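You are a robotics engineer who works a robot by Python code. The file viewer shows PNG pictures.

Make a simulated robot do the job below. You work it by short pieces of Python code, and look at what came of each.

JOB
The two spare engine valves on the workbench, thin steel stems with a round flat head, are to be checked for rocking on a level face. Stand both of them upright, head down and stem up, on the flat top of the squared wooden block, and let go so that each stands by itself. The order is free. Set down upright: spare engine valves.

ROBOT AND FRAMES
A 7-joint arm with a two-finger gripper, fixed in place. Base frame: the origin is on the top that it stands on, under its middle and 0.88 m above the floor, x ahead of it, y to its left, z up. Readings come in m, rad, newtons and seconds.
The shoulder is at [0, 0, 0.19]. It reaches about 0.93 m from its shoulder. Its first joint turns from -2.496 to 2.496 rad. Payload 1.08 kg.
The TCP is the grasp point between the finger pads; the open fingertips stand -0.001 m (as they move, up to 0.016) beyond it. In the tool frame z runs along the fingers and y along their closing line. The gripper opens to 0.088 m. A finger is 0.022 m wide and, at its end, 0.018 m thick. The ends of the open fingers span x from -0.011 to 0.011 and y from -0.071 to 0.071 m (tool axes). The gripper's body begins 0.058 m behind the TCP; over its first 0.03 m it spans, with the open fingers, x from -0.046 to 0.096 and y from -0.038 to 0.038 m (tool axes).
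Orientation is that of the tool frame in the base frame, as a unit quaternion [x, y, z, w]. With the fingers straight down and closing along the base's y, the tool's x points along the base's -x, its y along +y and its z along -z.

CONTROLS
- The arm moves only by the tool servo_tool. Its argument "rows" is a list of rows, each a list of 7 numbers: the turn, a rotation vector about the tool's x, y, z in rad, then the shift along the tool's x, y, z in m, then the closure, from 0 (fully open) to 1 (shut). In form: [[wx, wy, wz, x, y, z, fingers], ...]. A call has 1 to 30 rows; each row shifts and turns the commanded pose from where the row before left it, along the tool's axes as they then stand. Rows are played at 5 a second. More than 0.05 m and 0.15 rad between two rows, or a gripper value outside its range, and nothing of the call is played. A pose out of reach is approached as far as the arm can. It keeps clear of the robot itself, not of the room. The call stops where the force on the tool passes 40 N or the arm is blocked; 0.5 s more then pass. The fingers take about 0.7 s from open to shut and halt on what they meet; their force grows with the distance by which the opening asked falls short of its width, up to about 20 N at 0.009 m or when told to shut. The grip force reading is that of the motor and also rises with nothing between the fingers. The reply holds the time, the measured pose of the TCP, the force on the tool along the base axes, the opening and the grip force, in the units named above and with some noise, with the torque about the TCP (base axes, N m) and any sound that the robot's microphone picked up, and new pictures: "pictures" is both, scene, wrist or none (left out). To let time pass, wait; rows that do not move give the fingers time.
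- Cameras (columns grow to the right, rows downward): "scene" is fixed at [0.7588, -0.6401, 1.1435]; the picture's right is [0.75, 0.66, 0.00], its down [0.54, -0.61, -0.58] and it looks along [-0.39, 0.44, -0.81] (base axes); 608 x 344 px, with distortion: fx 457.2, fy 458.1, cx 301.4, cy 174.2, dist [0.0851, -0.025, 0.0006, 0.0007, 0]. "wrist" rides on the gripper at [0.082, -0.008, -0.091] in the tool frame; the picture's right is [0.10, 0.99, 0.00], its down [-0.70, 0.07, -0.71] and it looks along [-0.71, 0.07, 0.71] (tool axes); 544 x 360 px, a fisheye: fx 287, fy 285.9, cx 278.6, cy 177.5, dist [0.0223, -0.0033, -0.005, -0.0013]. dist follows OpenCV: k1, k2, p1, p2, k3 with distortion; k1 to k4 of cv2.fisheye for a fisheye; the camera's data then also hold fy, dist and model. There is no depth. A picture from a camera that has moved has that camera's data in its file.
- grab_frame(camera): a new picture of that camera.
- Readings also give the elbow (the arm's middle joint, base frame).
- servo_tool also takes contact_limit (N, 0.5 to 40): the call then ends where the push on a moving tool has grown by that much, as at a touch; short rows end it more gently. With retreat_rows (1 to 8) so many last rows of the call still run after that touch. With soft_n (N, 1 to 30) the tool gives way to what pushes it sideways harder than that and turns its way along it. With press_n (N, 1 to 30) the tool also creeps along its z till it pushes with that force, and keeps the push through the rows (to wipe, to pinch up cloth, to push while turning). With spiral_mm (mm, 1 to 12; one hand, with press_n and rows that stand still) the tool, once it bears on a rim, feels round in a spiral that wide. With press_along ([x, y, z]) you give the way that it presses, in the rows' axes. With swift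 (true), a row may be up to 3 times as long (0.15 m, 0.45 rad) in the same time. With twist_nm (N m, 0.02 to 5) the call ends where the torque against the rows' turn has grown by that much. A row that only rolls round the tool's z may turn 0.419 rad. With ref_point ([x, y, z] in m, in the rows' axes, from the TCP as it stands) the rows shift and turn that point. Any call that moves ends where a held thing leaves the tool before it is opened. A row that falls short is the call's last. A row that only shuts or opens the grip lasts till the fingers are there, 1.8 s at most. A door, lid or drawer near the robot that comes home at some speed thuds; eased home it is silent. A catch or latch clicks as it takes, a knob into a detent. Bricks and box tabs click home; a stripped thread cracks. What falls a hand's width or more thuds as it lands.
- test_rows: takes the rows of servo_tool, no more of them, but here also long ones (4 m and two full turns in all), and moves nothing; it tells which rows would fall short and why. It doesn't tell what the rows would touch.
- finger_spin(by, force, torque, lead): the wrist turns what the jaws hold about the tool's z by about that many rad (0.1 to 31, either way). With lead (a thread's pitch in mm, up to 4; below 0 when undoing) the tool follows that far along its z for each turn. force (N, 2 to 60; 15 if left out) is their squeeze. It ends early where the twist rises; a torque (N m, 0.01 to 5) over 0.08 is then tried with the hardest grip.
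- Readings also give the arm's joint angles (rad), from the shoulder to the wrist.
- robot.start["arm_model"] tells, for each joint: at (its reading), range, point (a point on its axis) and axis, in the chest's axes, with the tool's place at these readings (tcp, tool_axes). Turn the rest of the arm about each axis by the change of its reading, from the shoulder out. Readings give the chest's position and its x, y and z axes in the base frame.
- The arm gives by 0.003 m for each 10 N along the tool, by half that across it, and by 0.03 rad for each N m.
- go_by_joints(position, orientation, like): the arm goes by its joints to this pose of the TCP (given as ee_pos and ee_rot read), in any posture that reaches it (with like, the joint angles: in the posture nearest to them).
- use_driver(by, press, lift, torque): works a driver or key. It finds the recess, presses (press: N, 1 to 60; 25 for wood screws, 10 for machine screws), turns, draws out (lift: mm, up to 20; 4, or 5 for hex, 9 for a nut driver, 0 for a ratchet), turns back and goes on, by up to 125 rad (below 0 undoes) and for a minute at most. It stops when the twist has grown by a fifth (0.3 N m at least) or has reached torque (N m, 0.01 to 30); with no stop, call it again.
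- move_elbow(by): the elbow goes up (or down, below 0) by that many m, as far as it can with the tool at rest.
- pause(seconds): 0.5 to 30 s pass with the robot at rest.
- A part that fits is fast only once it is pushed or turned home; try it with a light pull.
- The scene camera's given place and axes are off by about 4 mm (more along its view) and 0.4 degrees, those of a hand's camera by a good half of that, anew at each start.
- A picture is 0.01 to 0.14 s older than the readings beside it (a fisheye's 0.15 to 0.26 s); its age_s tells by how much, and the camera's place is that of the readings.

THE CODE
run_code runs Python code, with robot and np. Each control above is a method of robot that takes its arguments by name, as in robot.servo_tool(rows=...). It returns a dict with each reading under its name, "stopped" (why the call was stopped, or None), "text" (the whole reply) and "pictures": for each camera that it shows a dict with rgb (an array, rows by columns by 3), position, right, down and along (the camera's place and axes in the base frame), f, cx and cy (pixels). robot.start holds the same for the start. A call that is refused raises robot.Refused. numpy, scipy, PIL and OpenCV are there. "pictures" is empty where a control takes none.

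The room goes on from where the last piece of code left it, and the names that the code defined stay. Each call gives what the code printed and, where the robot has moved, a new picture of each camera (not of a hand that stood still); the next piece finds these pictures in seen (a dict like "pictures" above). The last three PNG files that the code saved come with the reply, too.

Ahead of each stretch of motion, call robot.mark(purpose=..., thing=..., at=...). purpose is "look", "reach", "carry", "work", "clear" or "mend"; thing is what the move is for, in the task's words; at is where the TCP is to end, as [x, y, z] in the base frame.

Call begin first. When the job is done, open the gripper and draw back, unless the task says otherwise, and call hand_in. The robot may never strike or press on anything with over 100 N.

Request:
begin()

```text
The code runs in /workdir/runs/start0.
time_s: 0.0
ee_pos: [0.4325, -0.0254, 0.3831]
ee_rot: [0.0, 1.0, 0.001, 0.0]
force: [-1.0, -0.7, 0.5]
moment: [0.0, -0.03, -0.03]
grip_width: 0.0879
finger_force: 0.0
joint angles: [0.059, 0.164, -0.002, 0.25, 0.003, 0.552, -0.058]
elbow: [0.2447, -0.0151, 0.6212]
chest position: [-0.0005, -0.0003, 0.2744]
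chest axes: [[1.0, 0.0, 0.0], [0.0, 1.0, 0.0], [0.0, 0.0, 1.0]]
at 0 s; pictures: scene, wrist
```

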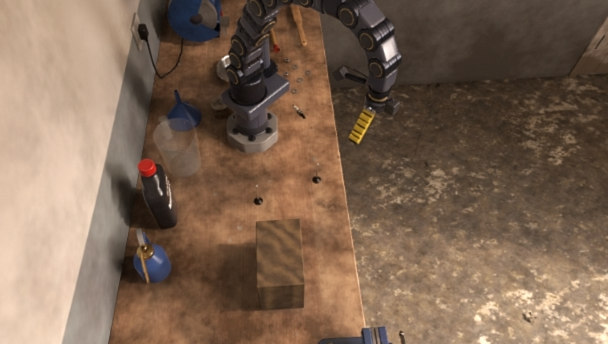

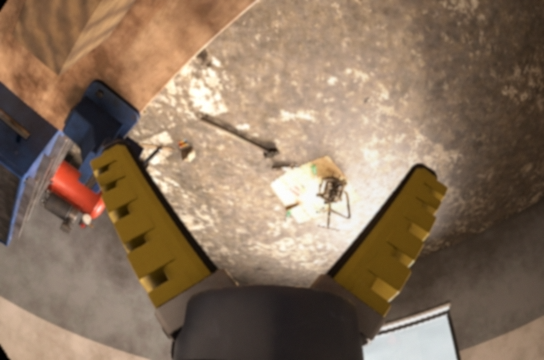

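```python
import cv2
from PIL import Image
from scipy.spatial.transform import Rotation as R
print(robot.start.keys())
print(robot.start['arm_model'])
p=robot.start['pictures']
for k in p:
    print(k,{a:b for a,b in p[k].items() if a!='rgb'})
ims=[robot.grab_frame(camera='scene') for i in range(6)]
print(ims[0].keys())
sc=ims[0]['pictures']['scene']
av=np.mean([i['pictures']['scene']['rgb'].astype(float) for i in ims],0).astype(np.uint8)
Image.fromarray(av).resize((1824,1032),Image.BICUBIC).save('a.png')
Image.fromarray(av[140:320,220:360]).resize((980,1260),Image.BICUBIC).save('b.png')
```

```text
dict_keys(['stopped', 'text', 'time_s', 'ee_pos', 'ee_rot', 'force', 'moment', 'grip_width', 'finger_force', 'joint angles', 'elbow', 'chest position', 'chest axes', 'pictures', 'arm_model'])
{'at': [0.05934, 0.16406, -0.00175, 0.24871, 0.00436, 0.55152, -0.05707], 'range': [[-2.46091, 2.46091], [-0.41888, 0.64577], [-0.62832, 0.62832], [-0.29671, 0.64577], [-2.86234, 2.86234], [-0.68068, 0.68068], [-3.00197, 3.00197]], 'point': [[0.0, 0.0, -0.085], [0.0272, -0.0016, 0.1084], [0.08, -0.0047, 0.2072], [0.244, -0.0137, 0.3471], [0.2997, -0.0169, 0.3518], [0.4324, -0.0244, 0.2832], [0.4324, -0.0244, 0.2232]], 'axis': [[0.0, 0.0, -1.0], [0.1779, 2.9947, 0.0], [1.7597, -0.1045, -0.9448], [0.2306, 3.9933, -0.0123], [0.9949, -0.0572, 0.0837], [0.1719, 2.9951, 0.0036], [0.0, 0.0012, -1.0]], 'slides': [False, False, False, False, False, False, False], 'tcp': [0.4324, -0.0242, 0.1083], 'tool_axes': [[-1.0, 0.0002, 0.0], [0.0002, 1.0, 0.0012], [0.0, 0.0012, -1.0]]}
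scene {'position': array([ 0.7588, -0.6401,  1.1435]), 'right': array([0.7519, 0.6592, 0.    ]), 'down': array([ 0.535 , -0.6103, -0.5842]), 'along': array([-0.3851,  0.4393, -0.8116]), 'f': 457.2, 'cx': 301.4, 'cy': 174.2, 'fy': 458.1, 'dist': array([ 0.0851, -0.025 ,  0.0006,  0.0007,  0.    ]), 'model': 'radial', 'age_s': 0.118}
wrist {'position': array([ 0.3516, -0.0325,  0.4755]), 'right': array([-1.033e-01,  9.946e-01,  8.000e-04]), 'down': array([0.7009, 0.0722, 0.7096]), 'along': array([ 0.7058,  0.0739, -0.7045]), 'f': 287.0, 'cx': 278.6, 'cy': 177.5, 'fy': 285.9, 'dist': array([ 0.0223, -0.0033, -0.005 , -0.0013]), 'model': 'fisheye', 'age_s': 0.188}
dict_keys(['stopped', 'text', 'taken', 'pictures'])
at 0 s; pictures: a.png, b.png
```

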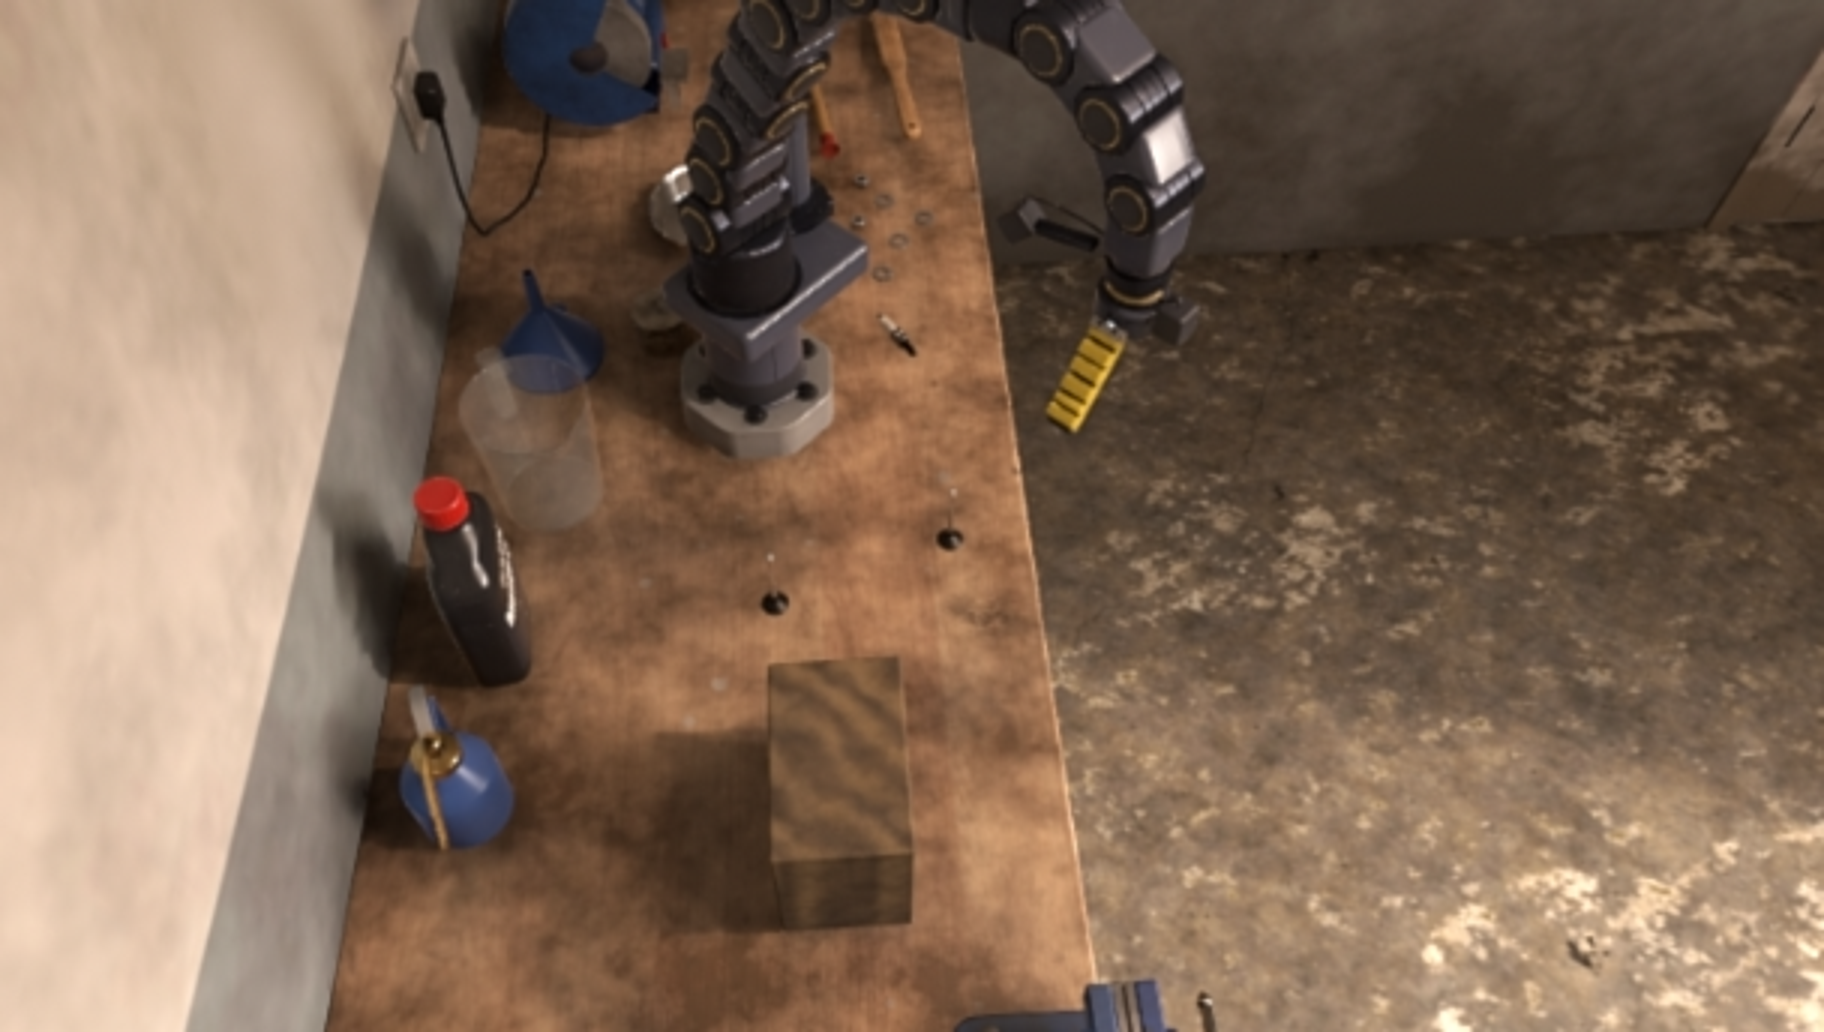

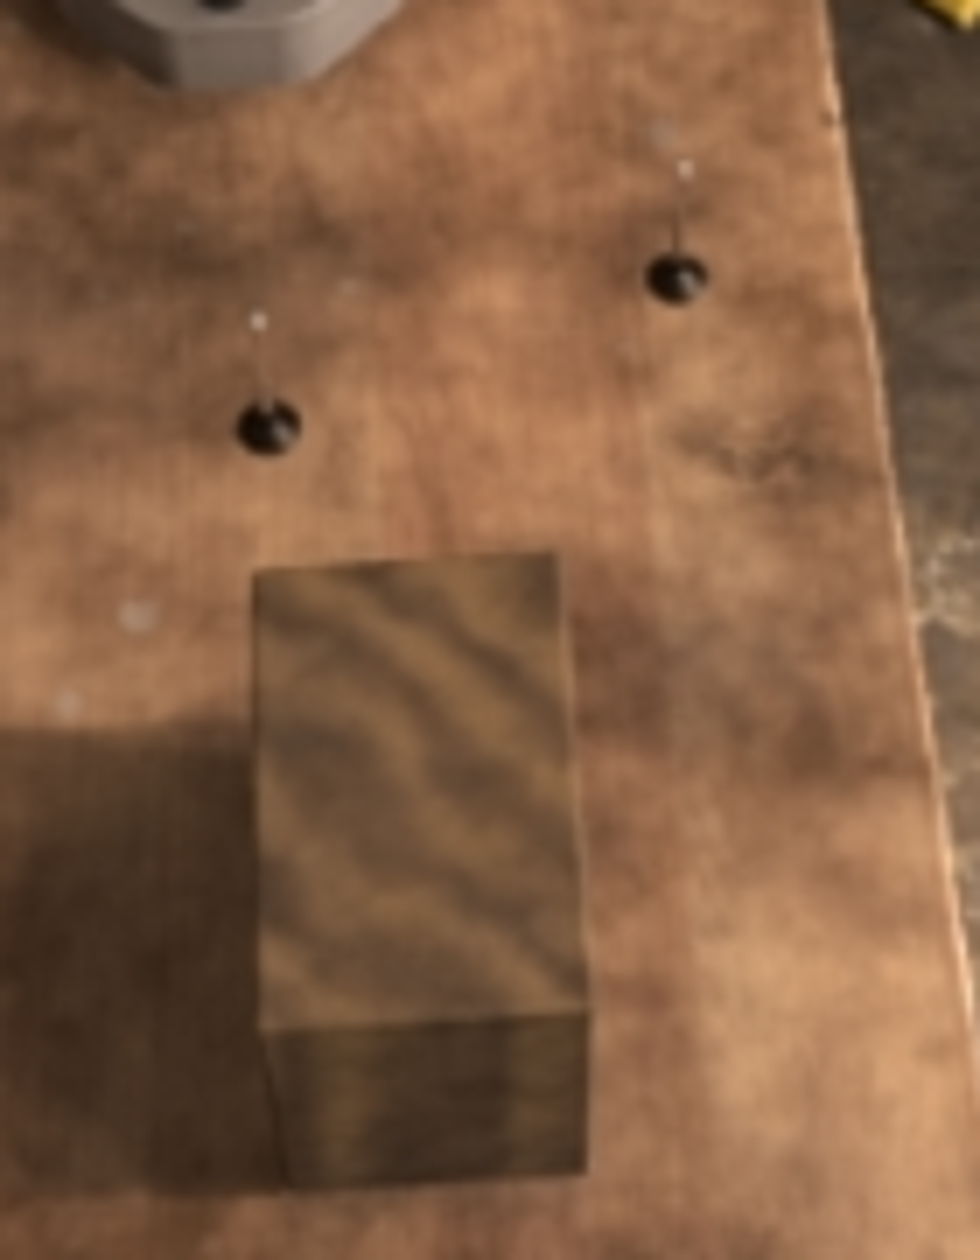

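```python
def ray(c,u,v):
    K=np.array([[c['f'],0,c['cx']],[0,c['fy'],c['cy']],[0,0,1]])
    pt=np.array([[[u,v]]],float)
    if c['model']=='fisheye': n=cv2.fisheye.undistortPoints(pt,K,np.array(c['dist']))[0,0]
    else: n=cv2.undistortPoints(pt,K,np.array(c['dist']))[0,0]
    d=n[0]*np.array(c['right'])+n[1]*np.array(c['down'])+np.array(c['along'])
    return np.array(c['position']),d/np.linalg.norm(d)
def onz(c,u,v,z=0):
    o,d=ray(c,u,v); return o+d*(z-o[2])/d[2]
def proj(c,P):
    P=np.atleast_2d(P)-np.array(c['position'])
    Q=P@np.array([c['right'],c['down'],c['along']]).T
    K=np.array([[c['f'],0,c['cx']],[0,c['fy'],c['cy']],[0,0,1]])
    if c['model']=='fisheye': return cv2.fisheye.projectPoints(Q[None],np.zeros(3),np.zeros(3),K,np.array(c['dist']))[0][0]
    return cv2.projectPoints(Q,np.zeros(3),np.zeros(3),K,np.array(c['dist']))[0][:,0]
def b2(u,v): return 220+(u+.5)/7-.5,140+(v+.5)/7-.5
def height(c,base,uv):
    o,d=ray(c,*uv); t=np.dot(base[:2]-o[:2],d[:2])/np.dot(d[:2],d[:2]); return o+t*d
for n,h,t in [('A',(268,427),(258,321)),('B',(676,279),(685,167))]:
    b=onz(sc,*b2(*h),0.003); print(n,b,height(sc,b,b2(*t)))
print(np.linalg.norm(onz(sc,*b2(236,427))-onz(sc,*b2(301,427))))
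for bb,tt in [((287,1191),(262,1031)),((586,1173),(590,1012))]:
    b=onz(sc,*b2(*bb)); print(b,height(sc,b,b2(*tt)))
for h in [.1,.12,.13]:
    print(h,[onz(sc,*b2(*q),h).round(3) for q in [(252,573),(558,551),(590,1012),(262,1031)]])
w=[robot.grab_frame(camera='wrist')['pictures']['wrist'] for i in range(4)]
w0=w[0]
Image.fromarray(np.mean([i['rgb'] for i in w],0).astype(np.uint8)).resize((1632,1080),Image.BICUBIC).save('a.png')
```

```text
A [ 0.18411734 -0.17930707  0.003     ] [ 0.18539038 -0.17772831  0.08143771]
B [ 0.26434404 -0.00788823  0.003     ] [ 0.26562194 -0.00689293  0.08380439]
0.02741697888676382
[ 0.41588767 -0.40536957  0.        ] [ 0.41718541 -0.40349586  0.14630355]
[ 4.92792359e-01 -3.29508070e-01  2.22044605e-16] [ 0.49343725 -0.32895807  0.14742627]
0.1 [array([ 0.274, -0.268,  0.1  ]), array([ 0.353, -0.186,  0.1  ]), array([ 0.481, -0.314,  0.1  ]), array([ 0.401, -0.393,  0.1  ])]
0.12 [array([ 0.283, -0.276,  0.12 ]), array([ 0.361, -0.195,  0.12 ]), array([ 0.486, -0.32 ,  0.12 ]), array([ 0.408, -0.397,  0.12 ])]
0.13 [array([ 0.288, -0.279,  0.13 ]), array([ 0.365, -0.199,  0.13 ]), array([ 0.489, -0.324,  0.13 ]), array([ 0.412, -0.4  ,  0.13 ])]
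at 0 s; pictures: a.png
```

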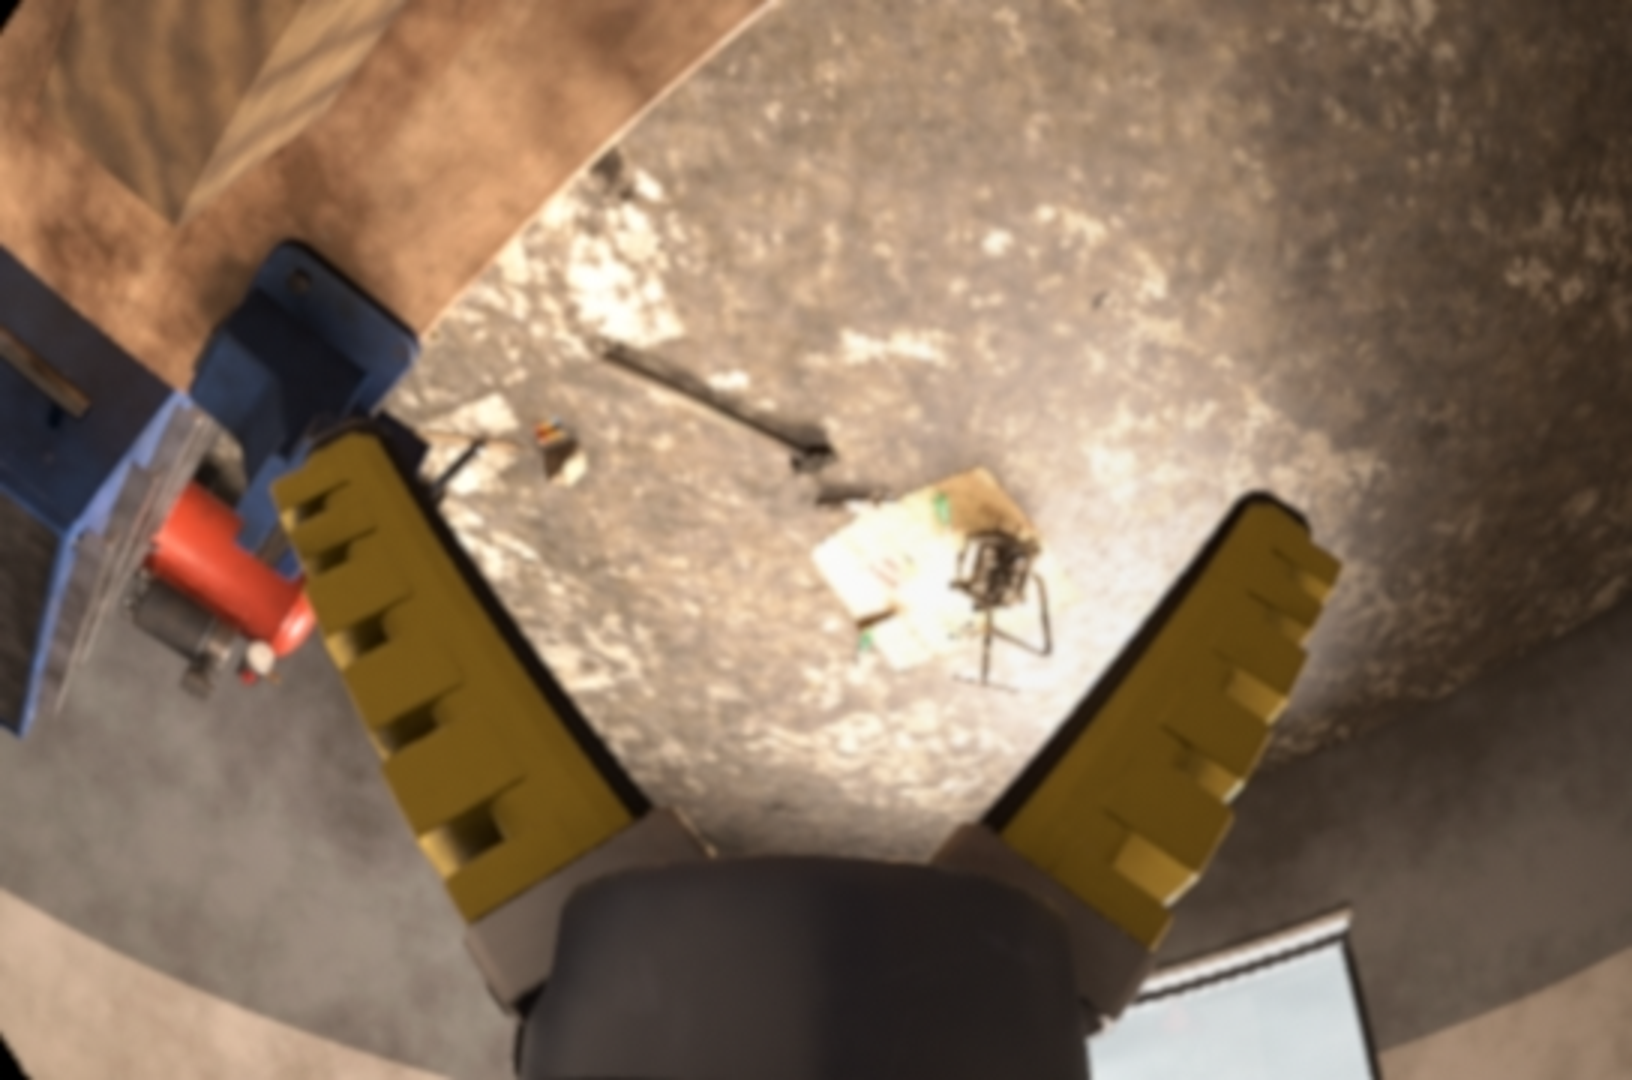

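```python
def tri(rs):
    A=np.zeros((3,3));b=np.zeros(3)
    for o,d in rs:
        M=np.eye(3)-np.outer(d,d);A+=M;b+=M@o
    P=np.linalg.solve(A,b)
    return P,[np.linalg.norm(np.cross(P-o,d)) for o,d in rs]
print(tri([ray(sc,*b2(590,1012)),ray(w0,178.5/3-.5,222.5/3-.5)]))
C=np.array([onz(sc,*b2(*q),.146) for q in [(252,573),(558,551),(590,1012),(262,1031)]]);print(C,C.mean(0))
def down(yaw): return R.from_euler('z',yaw,degrees=True)*R.from_quat([0,1,0,0])
def mkrows(p0,r0,ps,rs,gs):
    rows=[]
    for p,r,g in zip(ps,rs,gs):
        rows.append([*map(float,(r0.inv()*r).as_rotvec()),*map(float,r0.inv().apply(np.array(p)-p0)),float(g)])
        p0,r0=np.array(p),r
    return rows
st=robot.start
p0=np.array(st['ee_pos']);r0=R.from_quat(st['ee_rot'])
ps=[(.264,-.008,.13),(.264,-.008,.065),(.264,-.008,.25),(.42,-.333,.25),(.42,-.333,.21),(.42,-.333,.28),(.184,-.179,.25),(.184,-.179,.13),(.184,-.179,.065),(.184,-.179,.25),(.366,-.278,.25),(.366,-.278,.21),(.366,-.278,.35)]
ys=[0,0,0,-40,-40,-40,-44,-44,-44,-44,-44,-44,-44]
print(robot.test_rows(rows=mkrows(p0,r0,ps,[down(y) for y in ys],[.5]*len(ps)))['text'])
```

```text
(array([ 0.49692855, -0.32963162,  0.15307764]), [np.float64(0.0022593872943991638), np.float64(0.0022593872943991833)])
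[[ 0.2950248  -0.28476996  0.146     ]
 [ 0.37125524 -0.20607917  0.146     ]
 [ 0.49305728 -0.32851255  0.146     ]
 [ 0.41708142 -0.40342384  0.146     ]] [ 0.39410468 -0.30569638  0.146     ]
would fall short: row 8, 9, 10 (row 8: joint 4 at its end (1 is at the shoulder); short by 0.021 m and 0.0 rad; another posture of the arm reaches the last pose)
at 0 s; pictures: scene, wrist
```

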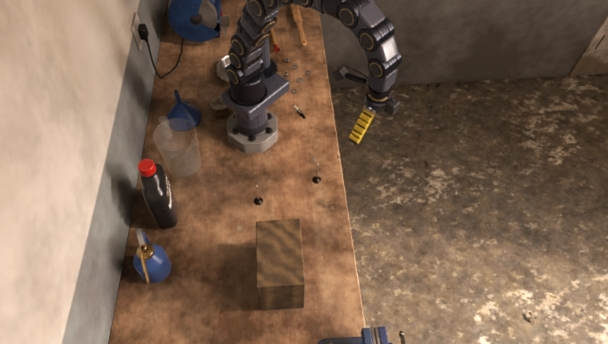

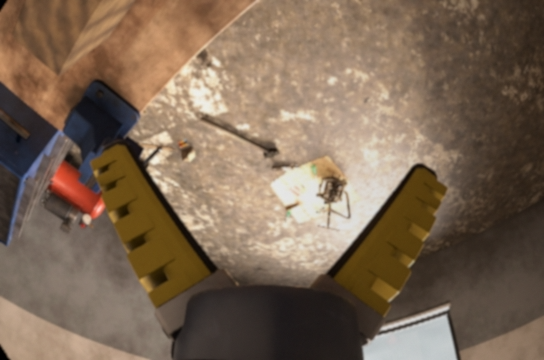

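```python
def lean(yaw,t): # fingers point inward (toward the base) by t deg
    return R.from_euler('z',yaw,degrees=True)*R.from_euler('y',t,degrees=True)*R.from_quat([0,1,0,0])
def T(ps,rs): return robot.test_rows(rows=mkrows(p0,r0,ps,rs,[.5]*len(ps)))['text']
for nm,xy,yw in [('B',(.264,-.008),0),('A',(.184,-.179),-44)]:
  for t in [0,10,20,-10]:
    ps=[(*xy,z) for z in [.25,.2,.16,.13,.1,.065,.1,.13,.16,.2,.25]]
    print(nm,t,T(ps,[lean(yw,t)]*len(ps)))
```

```text
B 0 every row is in reach
B 10 every row is in reach
B 20 every row is in reach
B -10 would fall short: row 2, 3, 4, 5, 6, 7, 8, 9, 10 (row 2: joint 4 at its end (1 is at the shoulder); short by 0.038 m and 0.0 rad; another posture of the arm reaches the last pose)
A 0 would fall short: row 4, 5, 6, 7, 8 (row 4: joint 4 at its end (1 is at the shoulder); short by 0.02 m and 0.0 rad; another posture of the arm reaches the last pose)
A 10 every row is in reach
A 20 every row is in reach
A -10 would fall short: row 2, 3, 4, 5, 6, 7, 8, 9, 10 (row 2: joint 4 at its end (1 is at the shoulder); short by 0.05 m and 0.0 rad; no clear posture reaches the last pose from here; it does with the tool turned by [-0.192, 0.175, -0.052] rad about the base axes)
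at 0 s; pictures: scene, wrist
```

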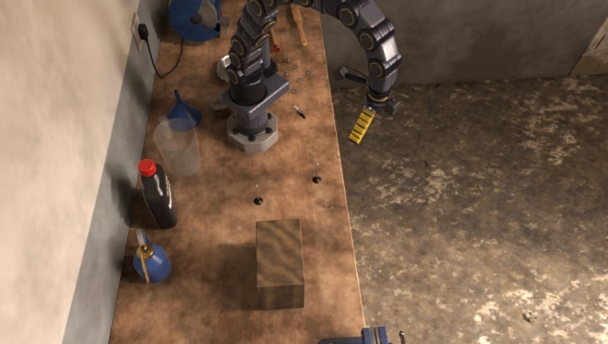

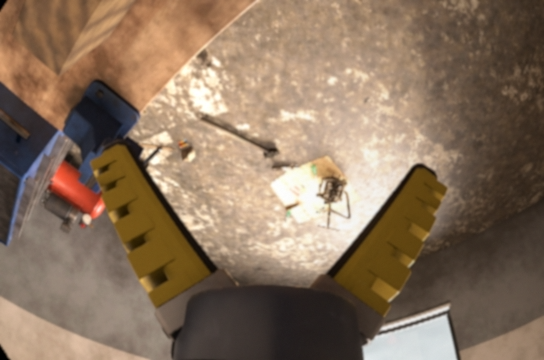

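```python
ps=[(.264,-.008,.13),(.264,-.008,.065),(.264,-.008,.25),(.42,-.333,.25),(.42,-.333,.21),(.42,-.333,.28),(.184,-.179,.25),(.184,-.179,.13),(.184,-.179,.065),(.184,-.179,.25),(.366,-.278,.25),(.366,-.278,.21),(.366,-.278,.35)]
txt=T(ps,[lean(y,10) for y in ys]);print(txt)
from scipy.spatial.transform import Slerp
from math import comb
cur={'p':p0.copy(),'r':r0,'g':0.0}
def path(ctrl,r1,g1,n):
    P=np.array([cur['p']]+[np.array(c,float) for c in ctrl]);k=len(P)-1
    u=np.linspace(0,1,400)
    Bz=sum(comb(k,i)*(u**i*(1-u)**(k-i))[:,None]*P[i] for i in range(k+1))
    L=np.r_[0,np.cumsum(np.linalg.norm(np.diff(Bz,axis=0),axis=1))];L/=L[-1]
    t=np.arange(1,n+1)/n;s=3*t**2-2*t**3
    pts=np.array([np.interp(s,L,Bz[:,j]) for j in range(3)]).T
    sl=Slerp([0,1],R.concatenate([cur['r'],r1]))
    return pts,[sl(x) for x in np.clip(s,0,1)],cur['g']+(g1-cur['g'])*s
def go(ctrl,r1,g1,n,**kw):
    global last
    pts,rs,gs=path(ctrl,r1,g1,n)
    rows=mkrows(cur['p'],cur['r'],pts,rs,gs)
    t=robot.test_rows(rows=rows)['text']
    if 'every row' not in t: print('NOT PLAYED',t);return None
    last=robot.servo_tool(rows=rows,**kw)
    print(last['text'])
    if last['stopped']: cur.update(p=np.array(last['ee_pos']),r=R.from_quat(last['ee_rot']),g=g1)
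    else: cur.update(p=pts[-1],r=r1,g=g1)
    print('err',np.array(last['ee_pos'])-pts[-1],(R.from_quat(last['ee_rot'])*r1.inv()).as_rotvec())
    return last
def snap(cam,n=5):
    f=[robot.grab_frame(camera=cam)['pictures'][cam] for i in range(n+1)][1:]
    c=dict(f[-1]);c['rgb']=np.mean([i['rgb'] for i in f],0).astype(np.uint8)
    for k in ['position','right','down','along']: c[k]=np.mean([i[k] for i in f],0)
    return c
def crop(c,u0,v0,u1,v1,k,name,pts=None):
    im=np.array(Image.fromarray(c['rgb'][v0:v1,u0:u1]).resize(((u1-u0)*k,(v1-v0)*k),Image.BICUBIC))
    if pts is not None:
        for u,v in proj(c,np.array(pts,float)):
            cv2.circle(im,(int(round((u-u0+.5)*k-.5)),int(round((v-v0+.5)*k-.5))),3,(0,255,0),-1)
    Image.fromarray(im).save(name)
    return lambda u,v:(u0+(u+.5)/k-.5,v0+(v+.5)/k-.5)
if 'every row' in txt:
    tgt=[.272,-.0075,.125]
    robot.mark(purpose='reach',thing='first spare engine valve',at=[.265,-.0075,.068])
    go([(.30,-.01,.27),tgt],lean(0,10),.45,14)
    w1=snap('wrist');s1=snap('scene')
    fw=crop(w1,0,0,544,360,3,'a.png',[(.265,-.0075,0),(.265,-.0075,.083)])
    fs=crop(s1,240,80,400,220,7,'b.png',[last['ee_pos']])
```

```text
would fall short: row 6 (row 6: joint 6 at its end (1 is at the shoulder); short by 0.013 m and 0.0 rad; another posture of the arm reaches the last pose)
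at 0 s; pictures: scene, wrist
```

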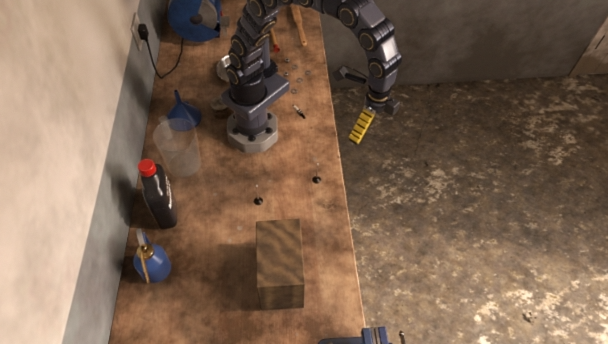

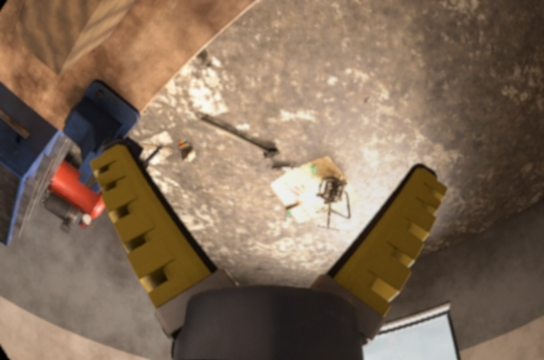

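```python
ps=[(.26,-.008,.13),(.26,-.008,.065),(.26,-.008,.25),(.42,-.333,.25),(.42,-.333,.21),(.42,-.333,.28),(.184,-.179,.25),(.184,-.179,.13),(.184,-.179,.065),(.184,-.179,.25),(.366,-.278,.25),(.366,-.278,.21),(.366,-.278,.35)]
txt=T(ps,[lean(y,4 if i<6 else 8) for i,y in enumerate(ys)]);print(txt)
if 'every row' in txt:
    tgt=[.268,-.0075,.125]
    robot.mark(purpose='reach',thing='first spare engine valve',at=[.265,-.0075,.068])
    if go([(.29,-.01,.27),tgt],lean(0,4),.45,14):
        w1=snap('wrist');s1=snap('scene')
        fw=crop(w1,0,0,544,360,3,'a.png',[(.265,-.0075,0),(.265,-.0075,.083)])
        fs=crop(s1,240,80,400,220,7,'b.png',[last['ee_pos']])
```

```text
every row is in reach
time_s: 3.2
ee_pos: [0.2683, -0.0047, 0.1254]
ee_rot: [0.0, 0.999, -0.003, -0.035]
force: [0.5, 0.2, 0.1]
moment: [-0.02, 0.0, 0.01]
grip_width: 0.0506
finger_force: 3.2
joint angles: [0.016, 0.152, -0.007, 0.616, 0.024, 0.098, -0.033]
elbow: [0.2472, -0.0024, 0.5172]
joints allow a turn about the tool's z of: [4.014, -3.84]
chest position: [-0.0005, -0.0003, 0.2744]
chest axes: [[1.0, 0.0, 0.0], [0.0, 1.0, 0.0], [0.0, 0.0, 1.0]]
err [0.0003 0.0028 0.0004] [-0.00599865  0.00022825  0.00020948]
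at 3 s; pictures: scene, wrist, a.png, b.png
```

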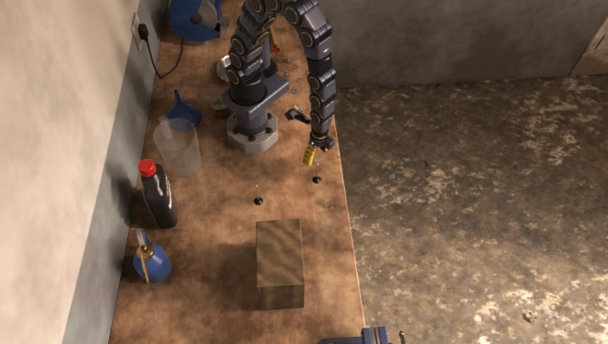

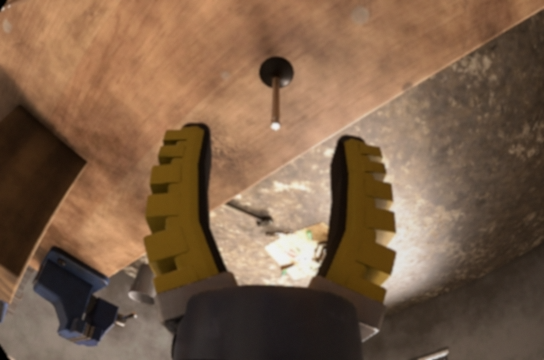

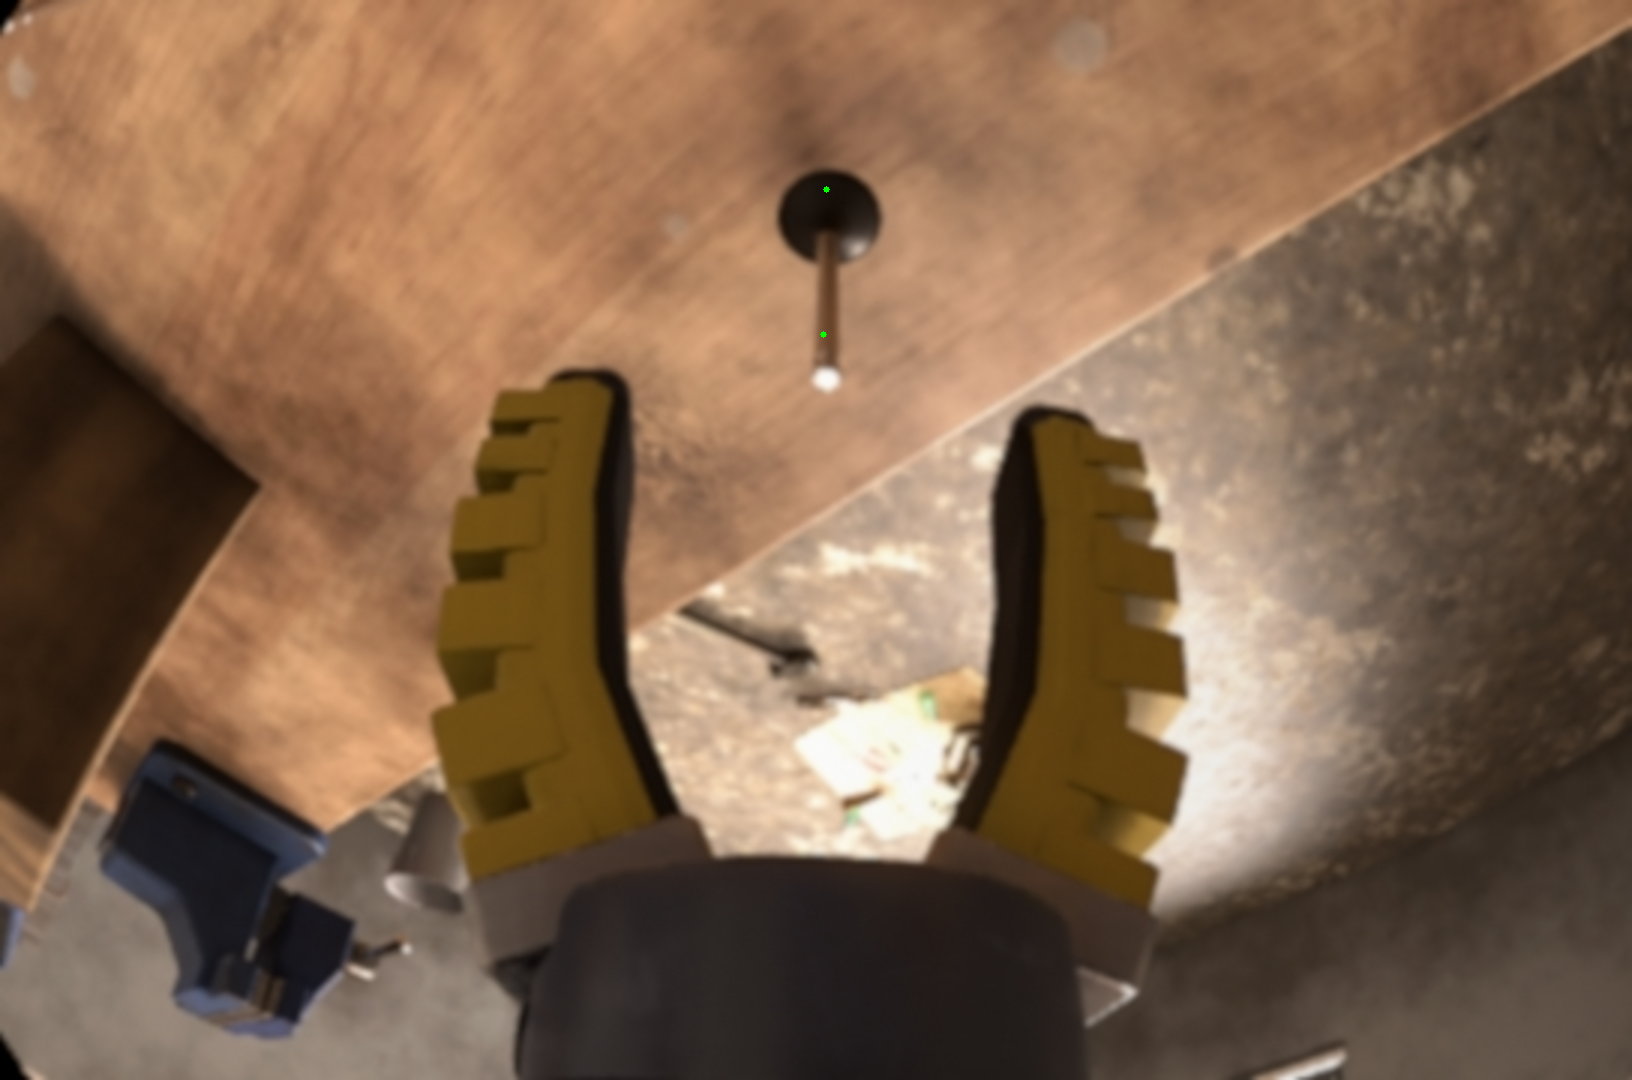

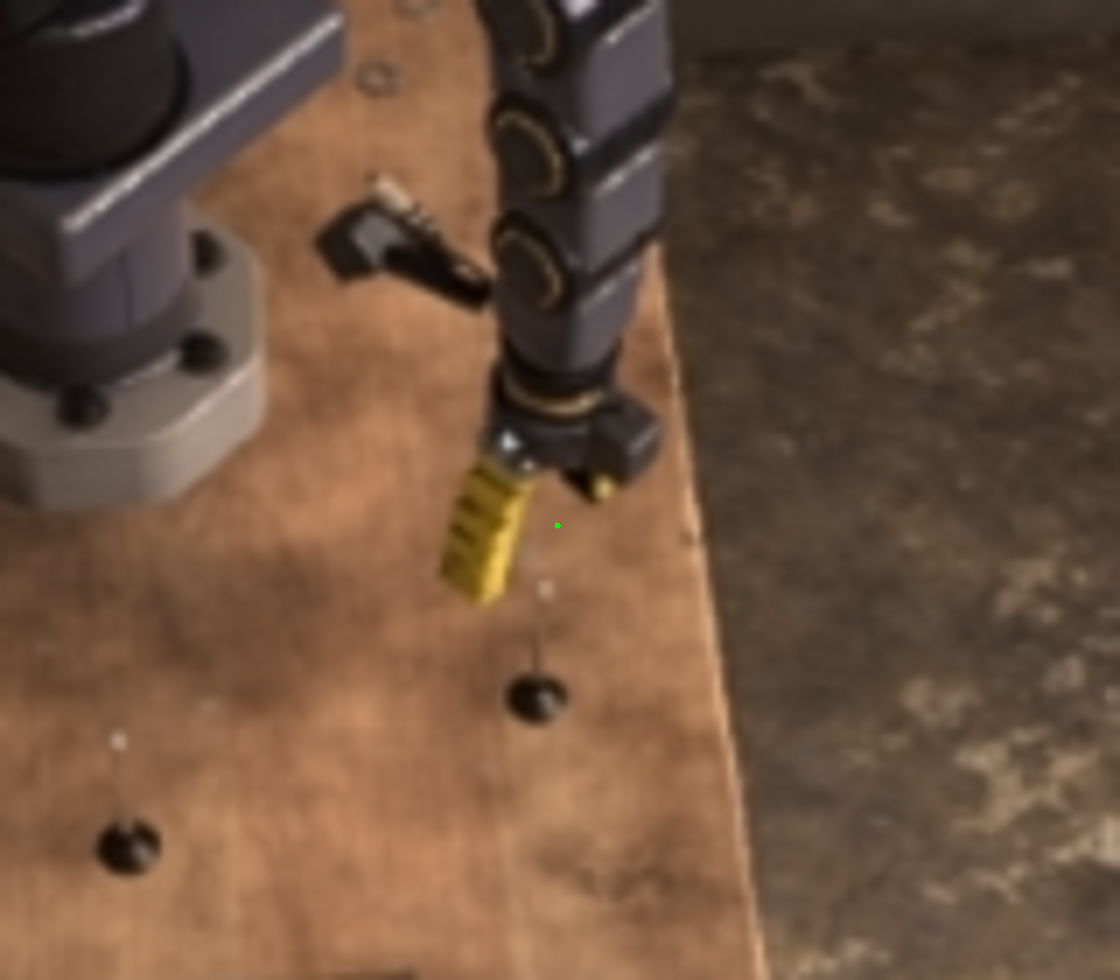

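```python
b=onz(w1,*fw(829,216),.002);print(b,height(w1,b,fw(826,378)))
print('dia',np.linalg.norm(onz(w1,*fw(779,216),.002)-onz(w1,*fw(880,216),.002)))
print(tri([ray(sc,*b2(676,279)),ray(w1,*fw(829,216))]))
print(tri([ray(sc,*b2(685,167)),ray(w1,*fw(826,378))]))
bb=onz(w1,*fw(62,314));print('block',bb,height(w1,bb,fw(261,486)))
print(tri([ray(sc,*b2(558,551)),ray(w1,*fw(261,486))]))
pe=np.array(last['ee_pos']);re=R.from_quat(last['ee_rot'])
def toolx(c,uv,x,pe,re):
    o,d=ray(c,*uv);o=re.inv().apply(o-pe);d=re.inv().apply(d);return o+d*(x-o[0])/d[0]
for uv in [(612,392),(1033,423),(597,490),(1043,520),(600,670),(1035,690)]:
    print(uv,toolx(w1,fw(*uv),.011,pe,re))
crop(w1,140,40,420,300,5,'a.png',[pe+re.apply(q) for q in [(0,0,0),(0,.0253,0),(0,-.0253,0),(.011,.0253,0),(.011,-.0253,0),(-.011,.0253,0),(-.011,-.0253,0)]])
```

```text
[ 0.27184415 -0.00606775  0.002     ] [ 0.27185841 -0.00623569  0.08718989]
dia 0.026860422349829296
(array([ 0.26785882, -0.00844098,  0.00845617]), [np.float64(0.0026309835206685898), np.float64(0.0026309835206686557)])
(array([ 0.26901167, -0.00822025,  0.08972863]), [np.float64(0.00215052555477749), np.float64(0.0021505255547774925)])
block [ 0.30691403 -0.28655473  0.        ] [ 3.83772043e-01 -2.12103337e-01 -2.05213516e-04]
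(array([ 0.33626367, -0.16493372,  0.05351502]), [np.float64(0.0013044700255802877), np.float64(0.0013044700255803187)])
(612, 392) [ 0.011      -0.03314843  0.0061189 ]
(1033, 423) [0.011      0.02764187 0.00675707]
(597, 490) [ 0.011      -0.03108167 -0.01429446]
(1043, 520) [ 0.011       0.02538459 -0.01379622]
(600, 670) [ 0.011      -0.02570272 -0.04109539]
(1035, 690) [ 0.011       0.02000516 -0.04034932]
at 3 s; pictures: a.png
```

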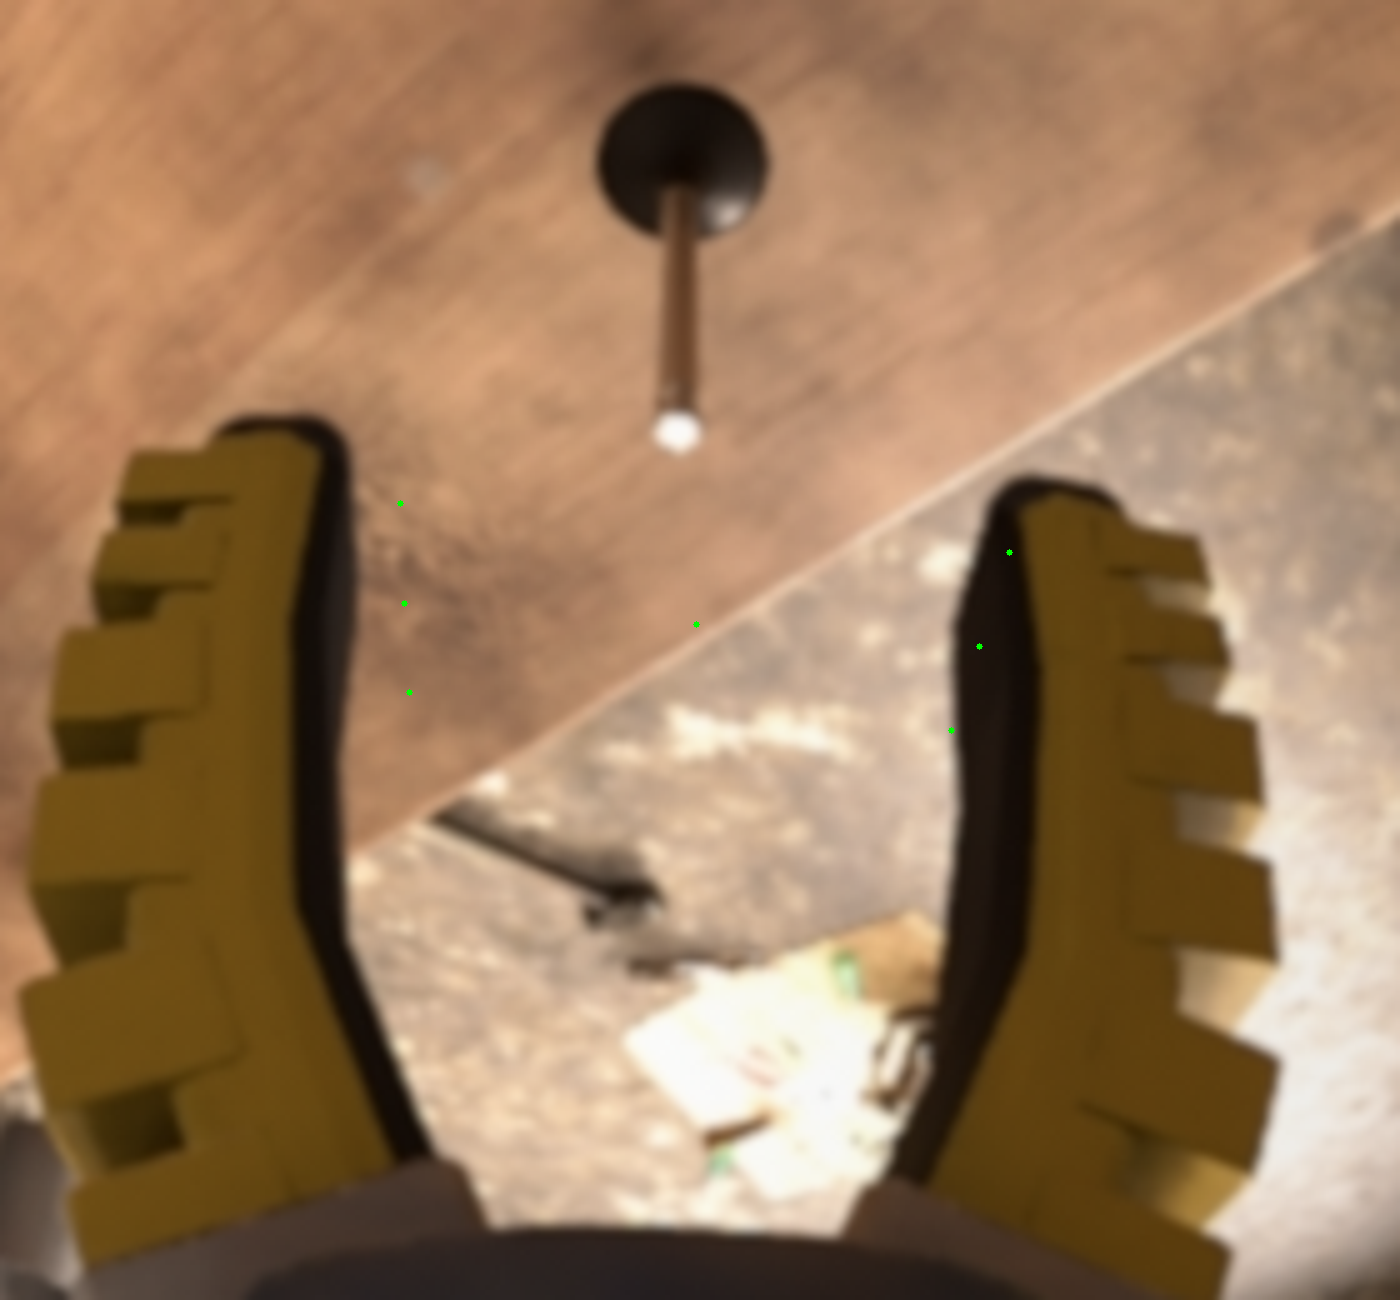

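```python
cur['p']=np.array(last['ee_pos']);cur['r']=R.from_quat(last['ee_rot'])
tgt=[.271,-.0036,.070]
robot.mark(purpose='reach',thing='first spare engine valve',at=tgt)
go([(.271,-.0036,.105),tgt],lean(0,4),.74,7)
w2=snap('wrist');s2=snap('scene')
pe=np.array(last['ee_pos']);re=R.from_quat(last['ee_rot'])
fw2=crop(w2,170,60,390,300,5,'a.png',[(.2718,-.0061,.002),(.2718,-.0061,.087)])
fs=crop(s2,260,120,380,220,8,'b.png')
```

```text
time_s: 4.9
ee_pos: [0.27, -0.0037, 0.0704]
ee_rot: [-0.001, 0.999, 0.002, -0.034]
force: [-0.3, 0.2, -0.3]
moment: [0.01, -0.02, -0.01]
grip_width: 0.0247
finger_force: 3.1
joint angles: [0.019, 0.223, 0.002, 0.611, 0.019, 0.031, -0.04]
elbow: [0.2806, -0.0086, 0.4654]
joints allow a turn about the tool's z of: [4.189, -4.189]
chest position: [-0.0005, -0.0003, 0.2744]
chest axes: [[1.0, 0.0, 0.0], [0.0, 1.0, 0.0], [0.0, 0.0, 1.0]]
err [-0.001  -0.0001  0.0004] [ 0.00406907 -0.00177136  0.00185996]
at 5 s; pictures: scene, wrist, a.png, b.png
```

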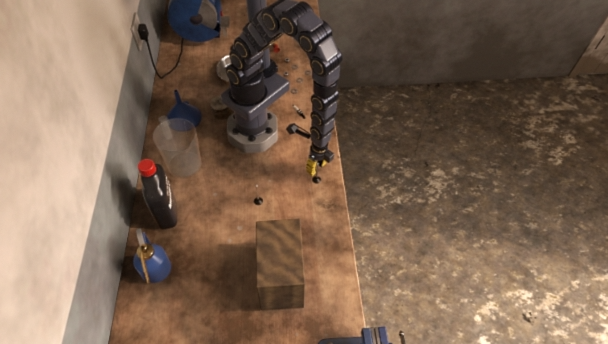

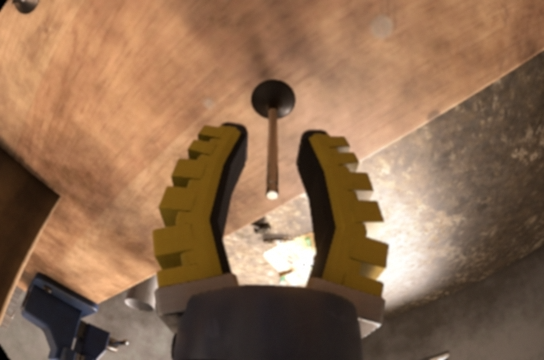

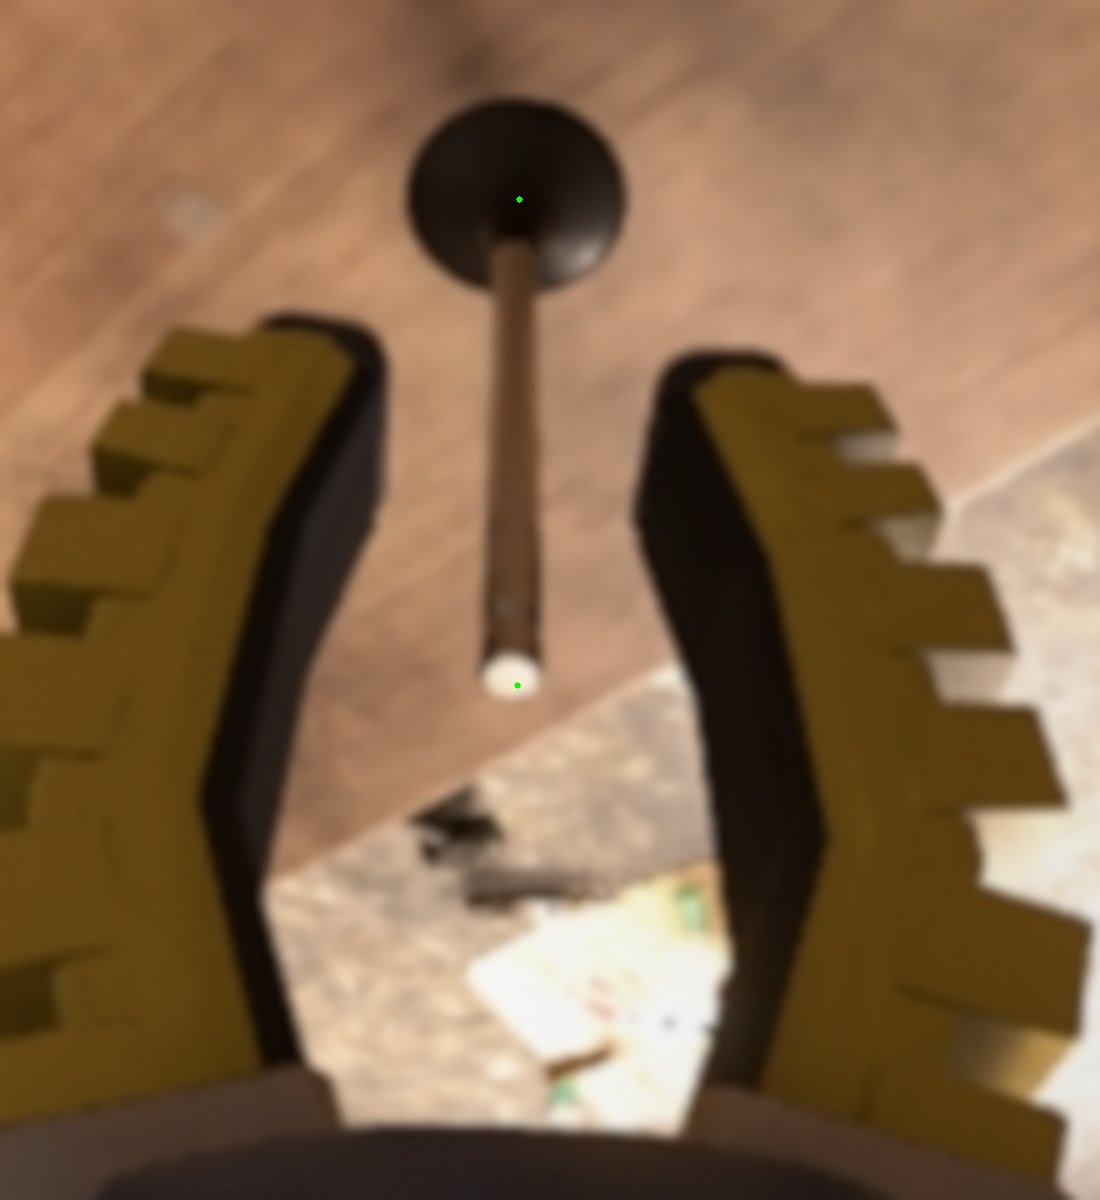

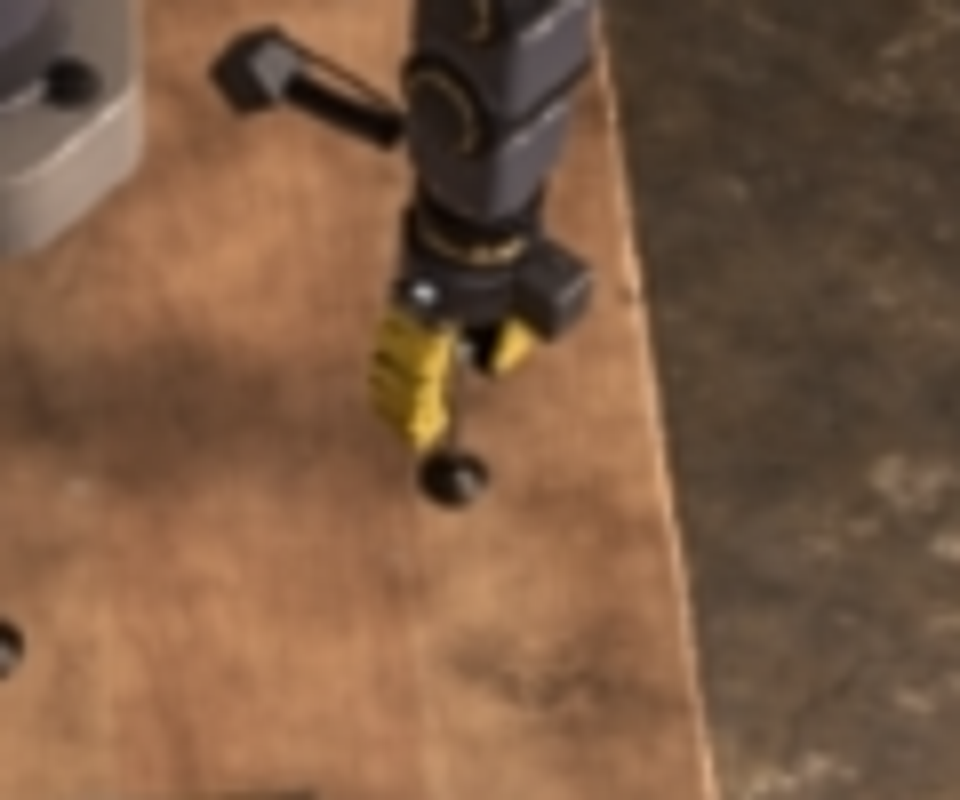

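```python
last=robot.servo_tool(rows=[[0,0,0,0,0,0,g] for g in (.80,.86,.92,1,1)]);cur['g']=1.0
print(last['text'])
w3=snap('wrist')
pg=np.array(last['ee_pos']);rg=R.from_quat(last['ee_rot'])
crop(w3,170,60,390,300,5,'a.png',[(.2718,-.0061,.002),(.2718,-.0061,.087)])
```

```text
time_s: 6.9
ee_pos: [0.2699, -0.0039, 0.0708]
ee_rot: [-0.001, 0.999, 0.002, -0.034]
force: [0.1, -1.0, 3.8]
mean force: [-0.03, 0.01, 1.24]
moment: [-0.02, -0.02, 0.02]
grip_width: 0.0
finger_force: 16.1
joint angles: [0.019, 0.222, 0.002, 0.611, 0.019, 0.033, -0.04]
elbow: [0.2808, -0.0066, 0.4689]
joints allow a turn about the tool's z of: [4.189, -4.189]
chest position: [-0.0005, -0.0003, 0.2744]
chest axes: [[1.0, 0.0, 0.0], [0.0, 1.0, 0.0], [0.0, 0.0, 1.0]]
at 7 s; pictures: scene, wrist, a.png
```

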